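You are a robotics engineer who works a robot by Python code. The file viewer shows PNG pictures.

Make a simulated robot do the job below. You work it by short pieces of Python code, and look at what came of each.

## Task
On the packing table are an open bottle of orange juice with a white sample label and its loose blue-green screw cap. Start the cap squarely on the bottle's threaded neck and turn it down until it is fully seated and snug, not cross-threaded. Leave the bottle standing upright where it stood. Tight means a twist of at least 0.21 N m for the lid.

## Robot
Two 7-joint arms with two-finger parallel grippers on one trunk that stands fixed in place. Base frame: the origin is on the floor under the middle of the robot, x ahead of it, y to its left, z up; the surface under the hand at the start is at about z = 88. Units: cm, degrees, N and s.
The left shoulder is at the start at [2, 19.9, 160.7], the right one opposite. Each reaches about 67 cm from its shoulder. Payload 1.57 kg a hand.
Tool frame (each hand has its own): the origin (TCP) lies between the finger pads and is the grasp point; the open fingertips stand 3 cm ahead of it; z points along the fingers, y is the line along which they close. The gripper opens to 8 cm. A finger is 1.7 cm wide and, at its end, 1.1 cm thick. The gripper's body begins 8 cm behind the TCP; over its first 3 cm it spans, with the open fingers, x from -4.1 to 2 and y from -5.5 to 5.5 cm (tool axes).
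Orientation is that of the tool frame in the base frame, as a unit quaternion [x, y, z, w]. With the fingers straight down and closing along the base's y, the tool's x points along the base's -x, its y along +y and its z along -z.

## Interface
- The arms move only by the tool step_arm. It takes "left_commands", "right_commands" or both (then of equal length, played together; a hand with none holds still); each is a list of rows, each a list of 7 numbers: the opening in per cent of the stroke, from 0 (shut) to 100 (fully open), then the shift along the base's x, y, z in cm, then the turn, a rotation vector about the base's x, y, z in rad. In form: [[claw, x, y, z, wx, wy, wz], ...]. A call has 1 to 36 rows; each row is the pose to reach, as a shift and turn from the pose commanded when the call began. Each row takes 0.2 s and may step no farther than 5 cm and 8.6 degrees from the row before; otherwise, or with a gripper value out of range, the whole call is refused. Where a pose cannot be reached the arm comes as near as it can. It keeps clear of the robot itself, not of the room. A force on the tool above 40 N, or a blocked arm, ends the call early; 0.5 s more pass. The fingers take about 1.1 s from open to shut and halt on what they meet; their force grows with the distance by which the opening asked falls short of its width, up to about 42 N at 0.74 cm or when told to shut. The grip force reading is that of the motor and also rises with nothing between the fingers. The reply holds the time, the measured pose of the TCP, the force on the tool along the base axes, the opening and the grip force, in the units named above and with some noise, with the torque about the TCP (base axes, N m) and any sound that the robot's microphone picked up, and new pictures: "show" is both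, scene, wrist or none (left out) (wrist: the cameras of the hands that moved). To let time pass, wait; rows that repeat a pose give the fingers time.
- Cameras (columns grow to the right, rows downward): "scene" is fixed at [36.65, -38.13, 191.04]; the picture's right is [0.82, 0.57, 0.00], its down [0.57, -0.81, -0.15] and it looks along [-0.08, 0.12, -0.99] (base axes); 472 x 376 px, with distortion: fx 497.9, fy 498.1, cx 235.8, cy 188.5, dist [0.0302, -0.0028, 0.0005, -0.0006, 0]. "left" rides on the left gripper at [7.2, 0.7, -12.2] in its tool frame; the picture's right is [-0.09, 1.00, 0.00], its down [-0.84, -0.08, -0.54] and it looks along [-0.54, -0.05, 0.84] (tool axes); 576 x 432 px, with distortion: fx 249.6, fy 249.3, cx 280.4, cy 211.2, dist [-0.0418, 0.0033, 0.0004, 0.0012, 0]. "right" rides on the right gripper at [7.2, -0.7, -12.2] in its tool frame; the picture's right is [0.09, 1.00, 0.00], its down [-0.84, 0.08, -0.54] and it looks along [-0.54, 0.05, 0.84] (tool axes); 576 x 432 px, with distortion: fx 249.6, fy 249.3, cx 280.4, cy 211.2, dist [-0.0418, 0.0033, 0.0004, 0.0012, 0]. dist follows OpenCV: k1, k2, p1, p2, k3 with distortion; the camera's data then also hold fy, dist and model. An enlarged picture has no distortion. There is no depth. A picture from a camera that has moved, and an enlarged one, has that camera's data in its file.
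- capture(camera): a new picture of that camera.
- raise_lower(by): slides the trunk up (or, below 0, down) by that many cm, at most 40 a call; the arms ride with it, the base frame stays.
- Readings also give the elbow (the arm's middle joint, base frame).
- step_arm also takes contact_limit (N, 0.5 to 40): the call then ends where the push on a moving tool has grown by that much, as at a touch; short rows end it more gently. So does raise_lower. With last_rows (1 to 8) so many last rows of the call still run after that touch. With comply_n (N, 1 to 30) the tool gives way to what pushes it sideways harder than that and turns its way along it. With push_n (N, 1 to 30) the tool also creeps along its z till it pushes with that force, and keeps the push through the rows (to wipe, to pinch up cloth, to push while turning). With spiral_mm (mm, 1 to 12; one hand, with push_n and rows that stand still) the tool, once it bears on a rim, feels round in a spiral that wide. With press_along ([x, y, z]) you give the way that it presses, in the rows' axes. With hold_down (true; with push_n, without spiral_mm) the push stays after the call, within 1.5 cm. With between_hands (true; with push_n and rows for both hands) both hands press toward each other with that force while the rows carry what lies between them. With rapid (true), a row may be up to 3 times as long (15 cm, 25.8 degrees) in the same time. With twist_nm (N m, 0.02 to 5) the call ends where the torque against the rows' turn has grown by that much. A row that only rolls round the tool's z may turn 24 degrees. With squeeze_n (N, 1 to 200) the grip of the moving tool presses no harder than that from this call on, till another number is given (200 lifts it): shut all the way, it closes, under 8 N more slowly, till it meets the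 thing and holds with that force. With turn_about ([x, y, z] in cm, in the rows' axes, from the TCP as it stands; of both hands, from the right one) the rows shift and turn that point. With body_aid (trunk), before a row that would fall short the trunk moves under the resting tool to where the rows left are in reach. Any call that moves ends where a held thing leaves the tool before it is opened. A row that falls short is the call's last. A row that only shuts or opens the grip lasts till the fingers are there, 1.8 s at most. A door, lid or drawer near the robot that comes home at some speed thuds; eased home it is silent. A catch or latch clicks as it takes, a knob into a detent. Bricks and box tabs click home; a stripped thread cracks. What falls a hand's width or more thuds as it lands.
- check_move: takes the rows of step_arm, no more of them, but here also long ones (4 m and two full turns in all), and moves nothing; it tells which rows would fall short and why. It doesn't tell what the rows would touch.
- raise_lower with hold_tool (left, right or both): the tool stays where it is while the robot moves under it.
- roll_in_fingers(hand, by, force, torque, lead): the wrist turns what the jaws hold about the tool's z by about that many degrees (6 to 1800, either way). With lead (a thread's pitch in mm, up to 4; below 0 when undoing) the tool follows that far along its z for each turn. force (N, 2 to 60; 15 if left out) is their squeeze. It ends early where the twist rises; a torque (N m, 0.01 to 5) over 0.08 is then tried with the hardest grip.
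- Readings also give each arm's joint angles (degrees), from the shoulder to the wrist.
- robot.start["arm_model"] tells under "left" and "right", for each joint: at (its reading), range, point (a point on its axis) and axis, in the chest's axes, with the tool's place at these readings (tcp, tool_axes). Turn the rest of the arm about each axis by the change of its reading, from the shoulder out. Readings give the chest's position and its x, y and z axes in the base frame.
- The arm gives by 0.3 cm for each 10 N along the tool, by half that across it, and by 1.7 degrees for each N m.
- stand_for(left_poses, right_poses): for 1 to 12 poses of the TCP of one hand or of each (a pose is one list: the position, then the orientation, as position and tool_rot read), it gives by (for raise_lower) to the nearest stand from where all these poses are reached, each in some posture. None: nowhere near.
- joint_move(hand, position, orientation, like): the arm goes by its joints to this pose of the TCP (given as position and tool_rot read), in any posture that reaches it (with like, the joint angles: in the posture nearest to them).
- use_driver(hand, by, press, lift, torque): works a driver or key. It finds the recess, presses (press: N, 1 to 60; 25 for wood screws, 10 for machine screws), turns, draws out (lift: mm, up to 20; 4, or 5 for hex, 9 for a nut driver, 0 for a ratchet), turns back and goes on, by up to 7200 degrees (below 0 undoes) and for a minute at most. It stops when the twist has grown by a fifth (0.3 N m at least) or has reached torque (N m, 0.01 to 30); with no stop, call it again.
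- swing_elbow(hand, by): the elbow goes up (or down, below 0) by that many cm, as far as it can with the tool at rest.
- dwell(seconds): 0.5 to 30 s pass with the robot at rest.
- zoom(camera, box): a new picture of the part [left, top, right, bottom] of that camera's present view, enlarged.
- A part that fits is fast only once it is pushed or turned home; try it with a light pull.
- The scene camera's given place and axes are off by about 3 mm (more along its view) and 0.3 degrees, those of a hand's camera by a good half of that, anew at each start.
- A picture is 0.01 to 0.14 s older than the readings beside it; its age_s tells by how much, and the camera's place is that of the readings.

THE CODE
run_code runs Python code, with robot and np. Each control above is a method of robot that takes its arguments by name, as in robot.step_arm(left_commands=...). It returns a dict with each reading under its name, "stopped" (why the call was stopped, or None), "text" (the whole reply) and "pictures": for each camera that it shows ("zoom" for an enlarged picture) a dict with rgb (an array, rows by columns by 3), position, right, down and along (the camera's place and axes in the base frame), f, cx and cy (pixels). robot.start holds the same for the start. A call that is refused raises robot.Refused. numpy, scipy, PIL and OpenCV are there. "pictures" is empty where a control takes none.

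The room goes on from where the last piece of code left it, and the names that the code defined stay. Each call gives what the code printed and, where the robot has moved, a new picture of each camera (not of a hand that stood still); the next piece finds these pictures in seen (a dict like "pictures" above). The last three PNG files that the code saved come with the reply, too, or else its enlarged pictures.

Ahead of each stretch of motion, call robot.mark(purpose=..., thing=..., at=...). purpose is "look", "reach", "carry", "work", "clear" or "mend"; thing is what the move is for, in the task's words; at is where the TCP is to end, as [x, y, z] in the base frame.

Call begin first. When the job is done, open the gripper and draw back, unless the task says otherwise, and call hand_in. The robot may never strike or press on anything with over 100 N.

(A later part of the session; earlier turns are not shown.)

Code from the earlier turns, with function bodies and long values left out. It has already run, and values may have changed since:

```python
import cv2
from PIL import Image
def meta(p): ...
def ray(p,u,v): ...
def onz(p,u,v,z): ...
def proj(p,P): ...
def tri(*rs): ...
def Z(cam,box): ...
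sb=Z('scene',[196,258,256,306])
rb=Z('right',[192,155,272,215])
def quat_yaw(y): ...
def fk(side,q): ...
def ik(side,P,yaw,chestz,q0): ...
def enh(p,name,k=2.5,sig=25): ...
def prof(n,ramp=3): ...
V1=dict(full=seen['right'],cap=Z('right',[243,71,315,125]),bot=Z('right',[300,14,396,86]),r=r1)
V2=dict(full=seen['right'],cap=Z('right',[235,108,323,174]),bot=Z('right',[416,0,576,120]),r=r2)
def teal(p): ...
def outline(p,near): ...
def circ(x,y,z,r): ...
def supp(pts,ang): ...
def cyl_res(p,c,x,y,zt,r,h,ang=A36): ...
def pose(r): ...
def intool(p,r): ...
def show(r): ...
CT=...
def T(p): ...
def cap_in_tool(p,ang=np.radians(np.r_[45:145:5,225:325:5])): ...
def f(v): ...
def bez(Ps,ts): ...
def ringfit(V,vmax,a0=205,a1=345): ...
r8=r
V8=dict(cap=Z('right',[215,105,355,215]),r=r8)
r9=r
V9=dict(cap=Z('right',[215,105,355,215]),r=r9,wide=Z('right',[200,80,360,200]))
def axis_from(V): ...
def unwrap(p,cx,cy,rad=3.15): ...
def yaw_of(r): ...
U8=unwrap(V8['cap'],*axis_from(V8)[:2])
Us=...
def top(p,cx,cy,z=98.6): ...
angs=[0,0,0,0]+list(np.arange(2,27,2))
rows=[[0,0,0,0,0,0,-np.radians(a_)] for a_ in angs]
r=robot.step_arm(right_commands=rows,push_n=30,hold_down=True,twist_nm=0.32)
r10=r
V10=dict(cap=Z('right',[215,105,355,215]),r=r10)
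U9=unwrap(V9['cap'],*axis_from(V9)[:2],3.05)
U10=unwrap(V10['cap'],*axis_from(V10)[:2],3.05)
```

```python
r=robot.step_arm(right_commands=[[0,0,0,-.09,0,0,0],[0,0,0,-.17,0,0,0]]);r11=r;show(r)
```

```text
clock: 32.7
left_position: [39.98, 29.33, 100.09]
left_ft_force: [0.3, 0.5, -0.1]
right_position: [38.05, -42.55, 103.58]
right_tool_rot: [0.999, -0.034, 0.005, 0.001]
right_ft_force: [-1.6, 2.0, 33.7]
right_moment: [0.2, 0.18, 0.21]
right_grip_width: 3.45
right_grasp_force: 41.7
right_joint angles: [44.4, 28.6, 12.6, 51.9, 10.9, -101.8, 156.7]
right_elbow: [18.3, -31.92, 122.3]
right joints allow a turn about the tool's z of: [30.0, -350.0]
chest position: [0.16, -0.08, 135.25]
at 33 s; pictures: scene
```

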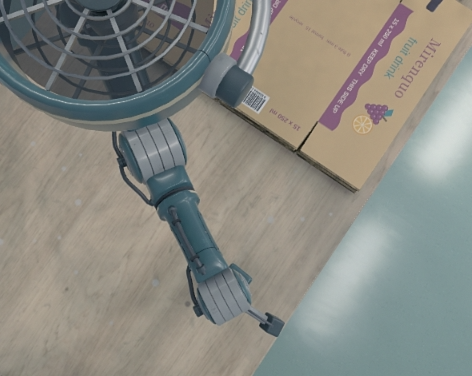

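```python
rows=[[0,0,0,-.11,0,0,-np.radians(a_)] for a_ in (1,3.5,6,8.5,11)]
print(robot.check_move(right_commands=rows)['text'])
r=robot.step_arm(right_commands=rows,twist_nm=0.22);r12=r;show(r)
V12=dict(cap=Z('right',[215,105,355,215]),r=r12)
print(V12['cap']['position'],yaw_of(r12))
U12=unwrap(V12['cap'],*axis_from(V12)[:2],3.05)
Image.fromarray(np.vstack([U10[:220],U12[:220]])).save('un.png');enh(V12['cap'],'h12.png',1.8)
def rel(Va,Vb):
    ua=unwrap_t(Va);ub=unwrap_t(Vb)
    m=cv2.matchTemplate(ub,ua[20:-20,150:-150],cv2.TM_CCOEFF_NORMED);y,x=np.unravel_index(m.argmax(),m.shape);return (x-150)/6,y-20,round(float(m.max()),2)
def unwrap_t(V):
    p=T(V['cap']);A,Zz=np.meshgrid(np.radians(np.arange(-45,45,1/6)),np.arange(9.5,14,.03))
    uv=proj(p,np.stack([-.05+3.08*np.cos(A),-.04+3.08*np.sin(A),Zz],-1).reshape(-1,3)).reshape(*A.shape,2).astype(np.float32)
    return cv2.cvtColor(cv2.remap(p['rgb'],uv[...,0],uv[...,1],cv2.INTER_LINEAR),cv2.COLOR_RGB2GRAY)
print('cap against bottle',rel(V9,V10),rel(V10,V12))
```

```text
every row is in reach
clock: 34.4
left_position: [39.99, 29.32, 100.09]
left_ft_force: [0.2, -0.2, 0.1]
right_position: [38.04, -42.63, 103.41]
right_tool_rot: [0.992, -0.129, 0.006, 0.002]
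right_ft_force: [0.3, 0.0, 32.8]
right_moment: [0.16, 0.17, 0.3]
right_grip_width: 3.45
right_grasp_force: 41.8
right_joint angles: [44.5, 27.5, 14.8, 52.2, 8.2, -102.0, 166.5]
right_elbow: [18.19, -31.41, 122.34]
right joints allow a turn about the tool's z of: [20.0, -360.0]
chest position: [0.17, -0.09, 135.24]
[ 44.98 -43.93 115.78] 165.1824918013806
cap against bottle (np.float64(0.16666666666666666), np.int64(0), 0.92) (np.float64(-0.16666666666666666), np.int64(0), 0.96)
at 34 s; pictures: scene, right, un.png, h12.png
```

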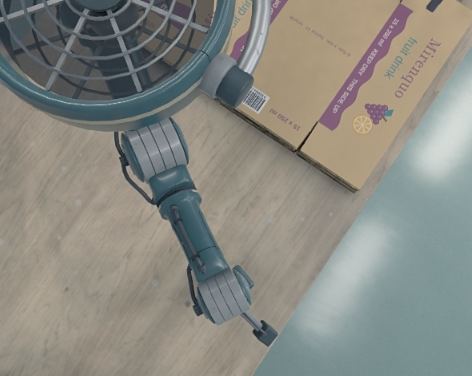

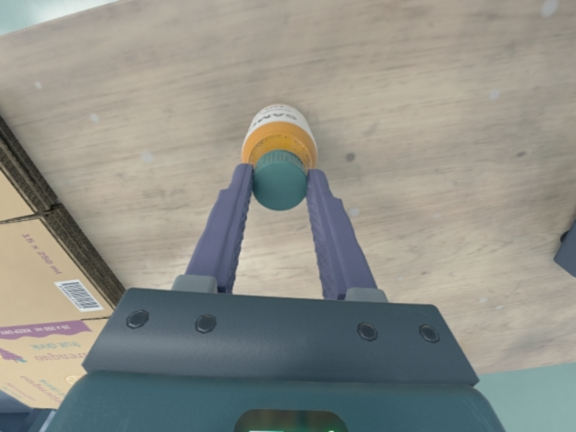

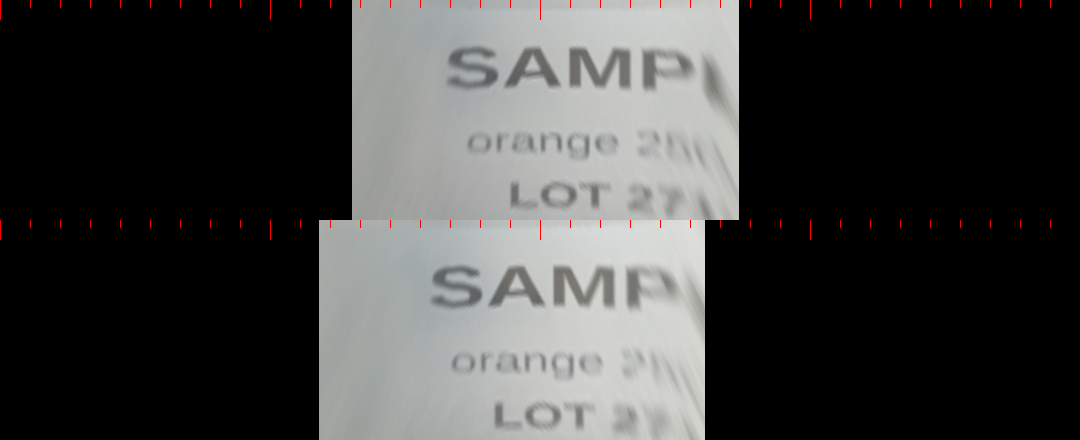

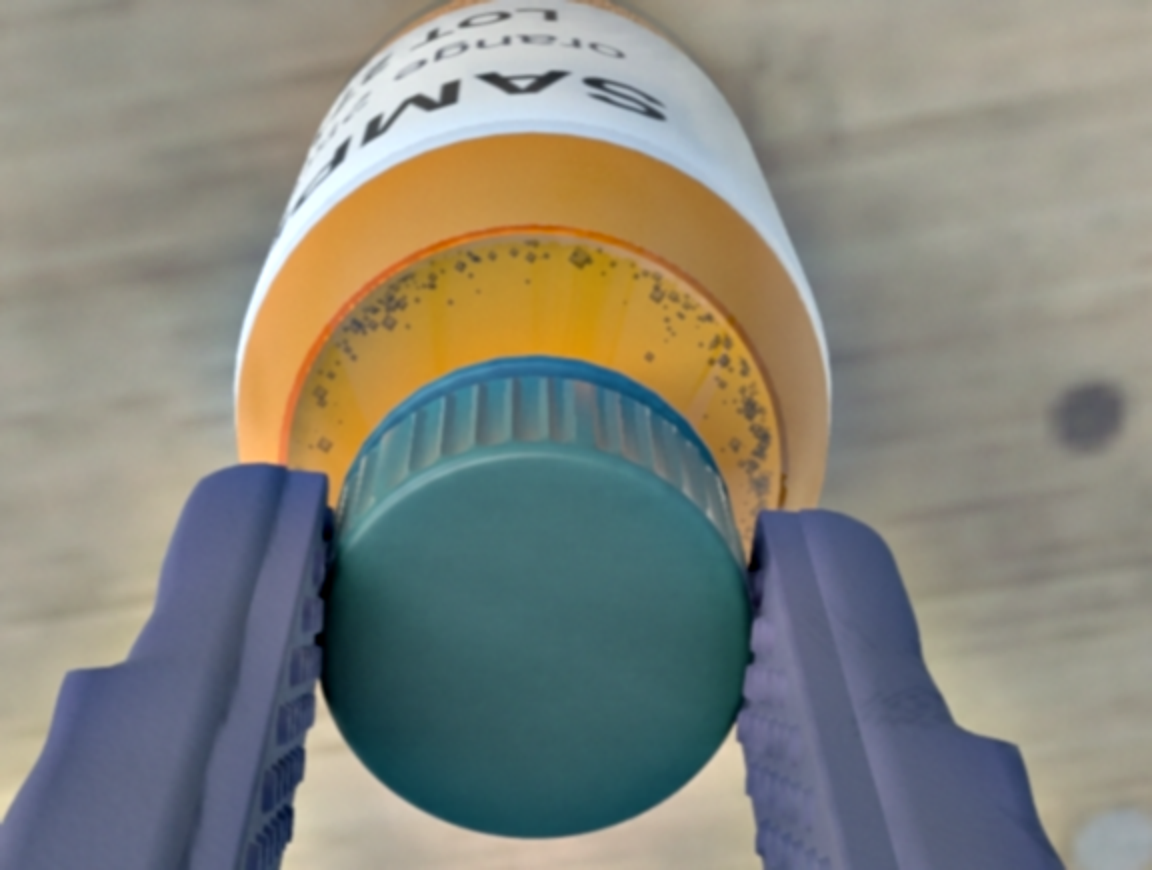

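```python
robot.mark(purpose='work',thing='blue-green screw cap',at=[37.55,-42.2,103.7])
r=robot.step_arm(right_commands=[[0,0,0,1.45*t,0,0,0] for t in prof(4,1)]);r13=r;show(r)
V13=dict(cap=Z('right',[215,105,355,215]),r=r13)
print(V13['cap']['position'],yaw_of(r13),axis_from(V13))
```

```text
clock: 35.4
left_position: [39.75, 29.48, 100.14]
left_ft_force: [-0.2, -0.5, -0.5]
right_position: [37.78, -42.31, 103.46]
right_tool_rot: [0.991, -0.134, 0.004, 0.004]
right_ft_force: [0.8, -1.9, 3.0]
right_moment: [-0.15, -0.21, -0.01]
right_grip_width: 3.45
right_grasp_force: 42.1
right_joint angles: [43.6, 27.2, 15.1, 54.5, 8.0, -103.2, 167.5]
right_elbow: [18.19, -31.33, 121.84]
right joints allow a turn about the tool's z of: [20.0, -360.0]
chest position: [0.04, -0.03, 135.23]
[ 44.83 -43.53 115.86] 164.6004567836091 [ 37.83233704 -42.34479483 100.40037187]
at 35 s; pictures: scene, right, 081_zoom.png
```

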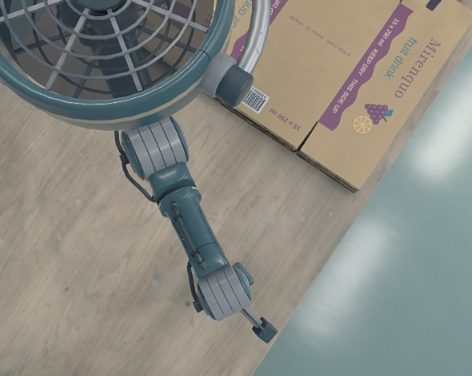

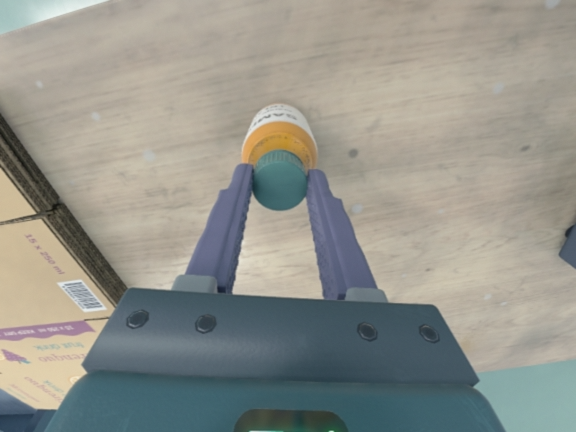

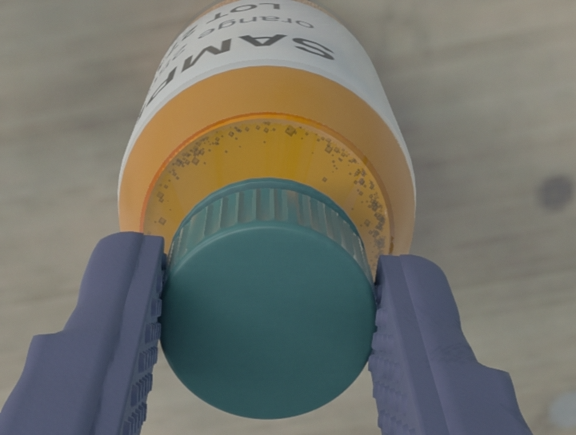

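```python
robot.mark(purpose='carry',thing='bottle of orange juice',at=[37.55,-42.1,103.5])
rows=[[0,0,0,.3,0,0,0],[0,0,0,.58,0,0,0]]+[[0,-.12*t,.15*t,.58,0,0,np.radians(68)*t] for t in prof(10,2)]
print(robot.check_move(right_commands=rows)['text'])
r=robot.step_arm(right_commands=rows);r14=r;show(r)
V14=dict(cap=Z('right',[215,105,355,215]),r=r14)
print(V14['cap']['position'],yaw_of(r14),axis_from(V14))
U14=unwrap(V14['cap'],*axis_from(V14)[:2],3.05)
Image.fromarray(np.vstack([Us[1][:220],U14[:220]])).save('un.png')
Image.fromarray(np.hstack([V12['cap']['rgb'],V14['cap']['rgb']])).save('cmp.png')
```

```text
every row is in reach
clock: 38.1
left_position: [39.6, 29.56, 100.1]
left_ft_force: [1.1, 0.1, -0.5]
right_position: [37.39, -41.93, 103.68]
right_tool_rot: [0.895, 0.445, -0.001, 0.002]
right_ft_force: [1.0, -0.8, -3.5]
right_moment: [-0.02, -0.01, -0.02]
right_grip_width: 3.45
right_grasp_force: 42.0
right_joint angles: [41.8, 33.2, 3.9, 56.2, 21.7, -103.1, 106.0]
right_elbow: [17.26, -32.98, 121.93]
right joints allow a turn about the tool's z of: [90.0, -290.0]
chest position: [0.0, 0.01, 135.26]
[ 41.13 -35.88 115.94] -127.12652981161406 [ 37.27047509 -42.05763524 100.56752491]
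at 38 s; pictures: scene, right, un.png, cmp.png
```

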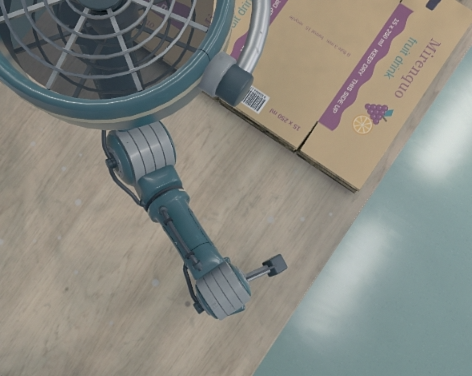

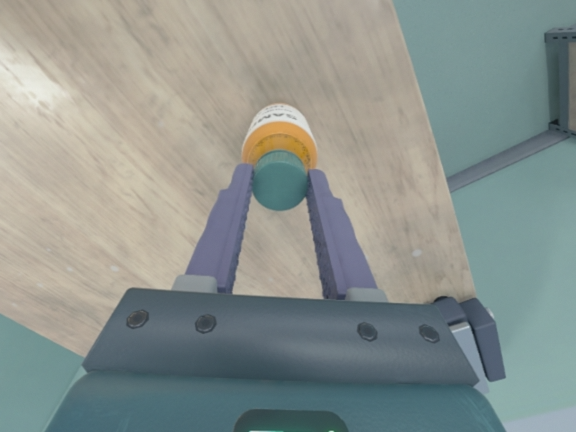

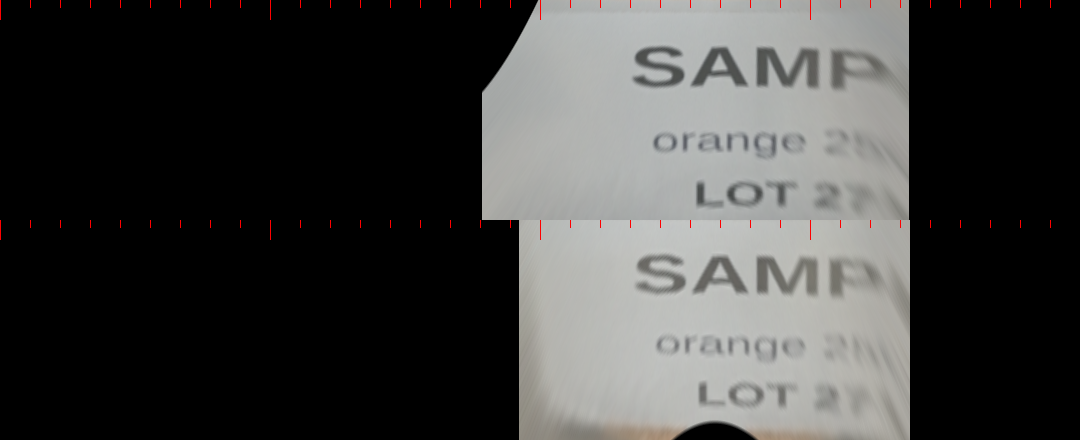

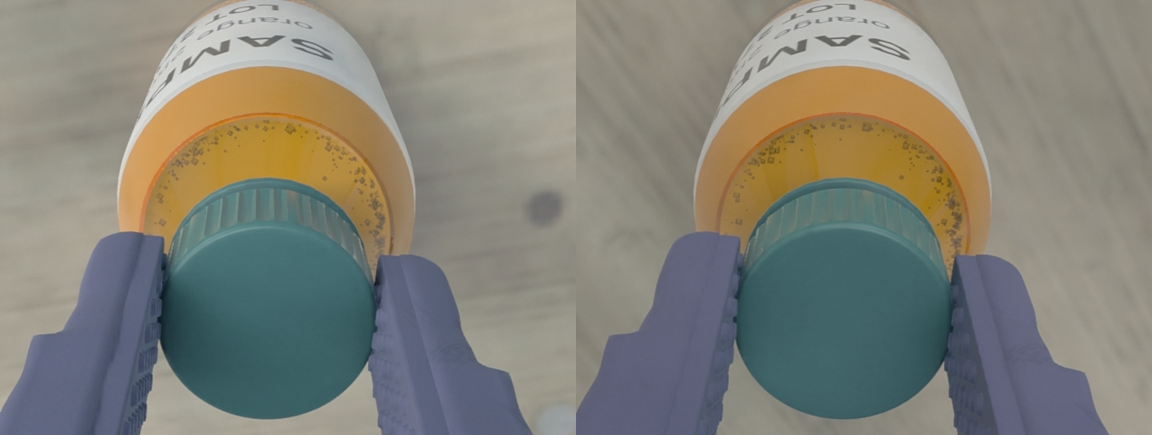

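```python
r=robot.step_arm(right_commands=[[0,.1,0,-.15,0,0,0],[0,.12,0,-.3,0,0,0],[0,.12,0,-.42,0,0,0]]);r15=r;show(r)
path=bez([[0,0,0],[0,0,5],[-1,1.5,8],[-5,8,8]],prof(8,2))
rows=[[80,0,0,0,0,0,0]]+[[min(100,80+5*(i+1)),*p_,0,0,0] for i,p_ in enumerate(path)]
print(path.round(1));print(robot.check_move(right_commands=rows)['text'])
```

```text
clock: 38.9
left_position: [39.63, 29.52, 100.09]
left_ft_force: [0.6, 0.4, -0.1]
right_position: [37.66, -42.02, 103.45]
right_tool_rot: [0.896, 0.444, -0.001, 0.001]
right_ft_force: [0.0, 0.4, 1.8]
right_moment: [0.08, 0.03, -0.01]
right_grip_width: 3.45
right_grasp_force: 42.3
right_joint angles: [42.2, 33.0, 3.7, 55.0, 21.5, -102.2, 105.8]
right_elbow: [17.38, -33.1, 122.17]
right joints allow a turn about the tool's z of: [90.0, -290.0]
chest position: [0.01, -0.01, 135.27]
[[-0.   0.   0.8]
 [-0.1  0.1  2.4]
 [-0.5  0.8  4.7]
 [-1.4  2.1  6.4]
 [-2.5  4.   7.4]
 [-3.7  6.   7.9]
 [-4.6  7.3  8. ]
 [-5.   8.   8. ]]
every row is in reach
at 39 s; pictures: scene
```

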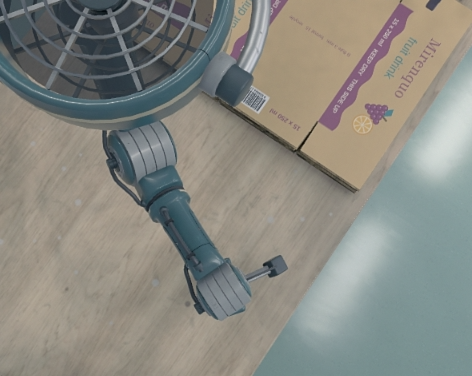

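```python
robot.mark(purpose='clear',thing='bottle of orange juice',at=[32.6,-34.0,111.4])
r=robot.step_arm(right_commands=rows);r16=r;show(r)
fs=Z('scene',[196,258,256,306])
pf=robot.capture(camera='right')['pictures']['right'];u=proj(pf,[37.55,-42.05,97])[0];print(u)
fr_=Z('right',[int(u[0]-72),int(u[1]-54),int(u[0]+72),int(u[1]+54)])
Image.fromarray(np.hstack([sb['rgb'],fs['rgb']])).save('cmp.png');enh(fr_,'fin.png',1.5)
```

```text
clock: 41.8
left_position: [39.63, 29.54, 100.1]
left_ft_force: [-0.9, 0.1, 0.0]
right_position: [32.57, -34.01, 111.33]
right_tool_rot: [0.896, 0.445, 0.0, 0.002]
right_ft_force: [-0.1, 0.3, 0.0]
right_moment: [0.02, -0.03, -0.02]
right_grip_width: 7.99
right_grasp_force: 0.1
right_joint angles: [33.6, 52.8, -16.1, 99.6, 60.8, -115.3, 146.3]
right_elbow: [12.23, -38.52, 124.0]
right joints allow a turn about the tool's z of: [20.0, -320.0]
chest position: [0.01, -0.0, 135.19]
[355.05074935 168.88490501]
at 42 s; pictures: scene, right, cmp.png, fin.png
```

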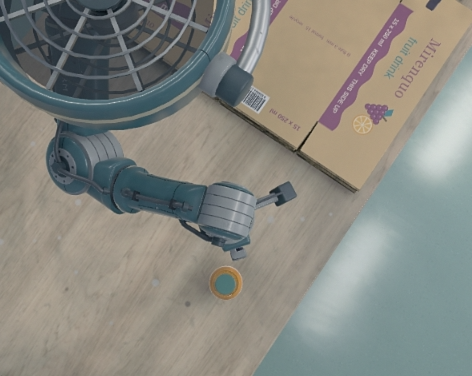

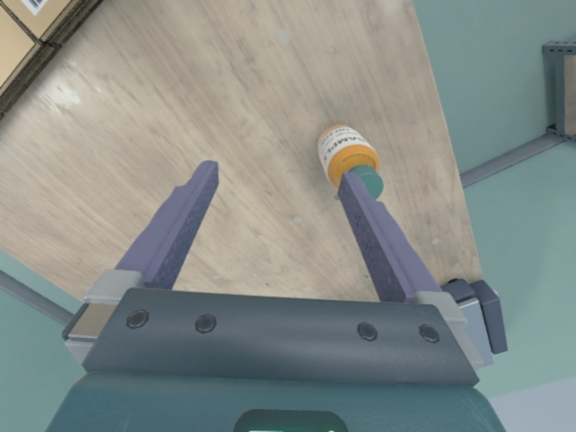

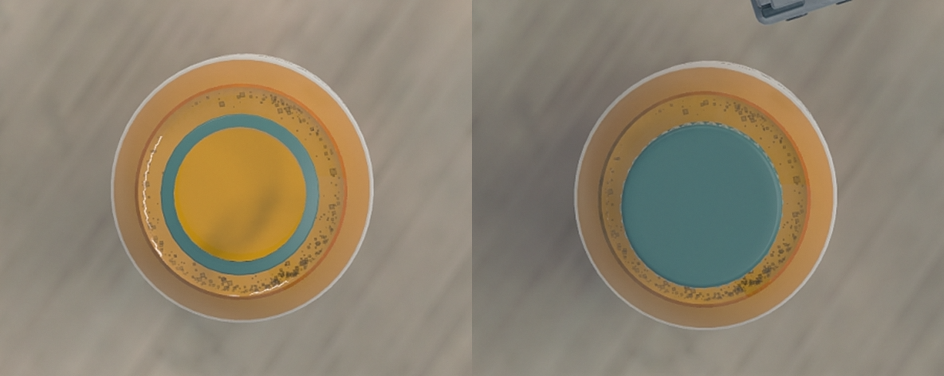

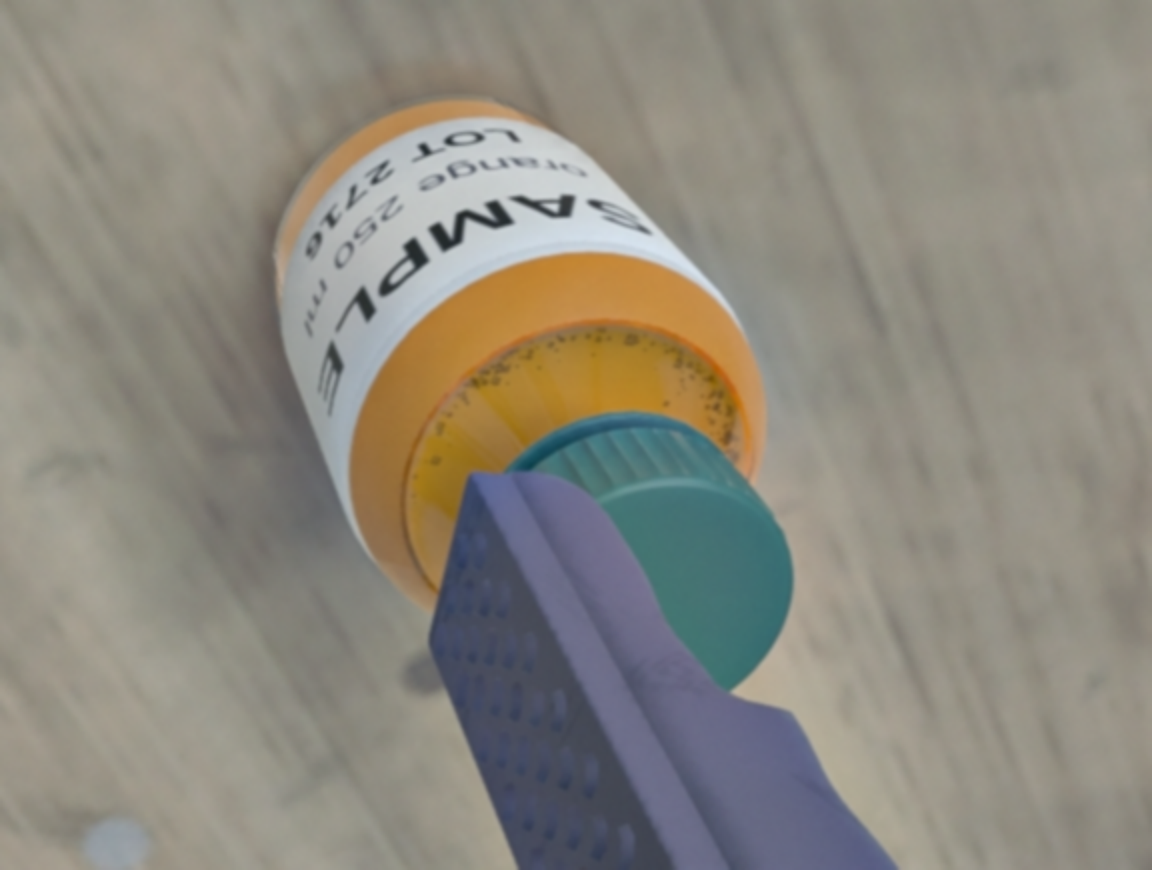

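Request:
hand_in()

```text
Handed in.
```

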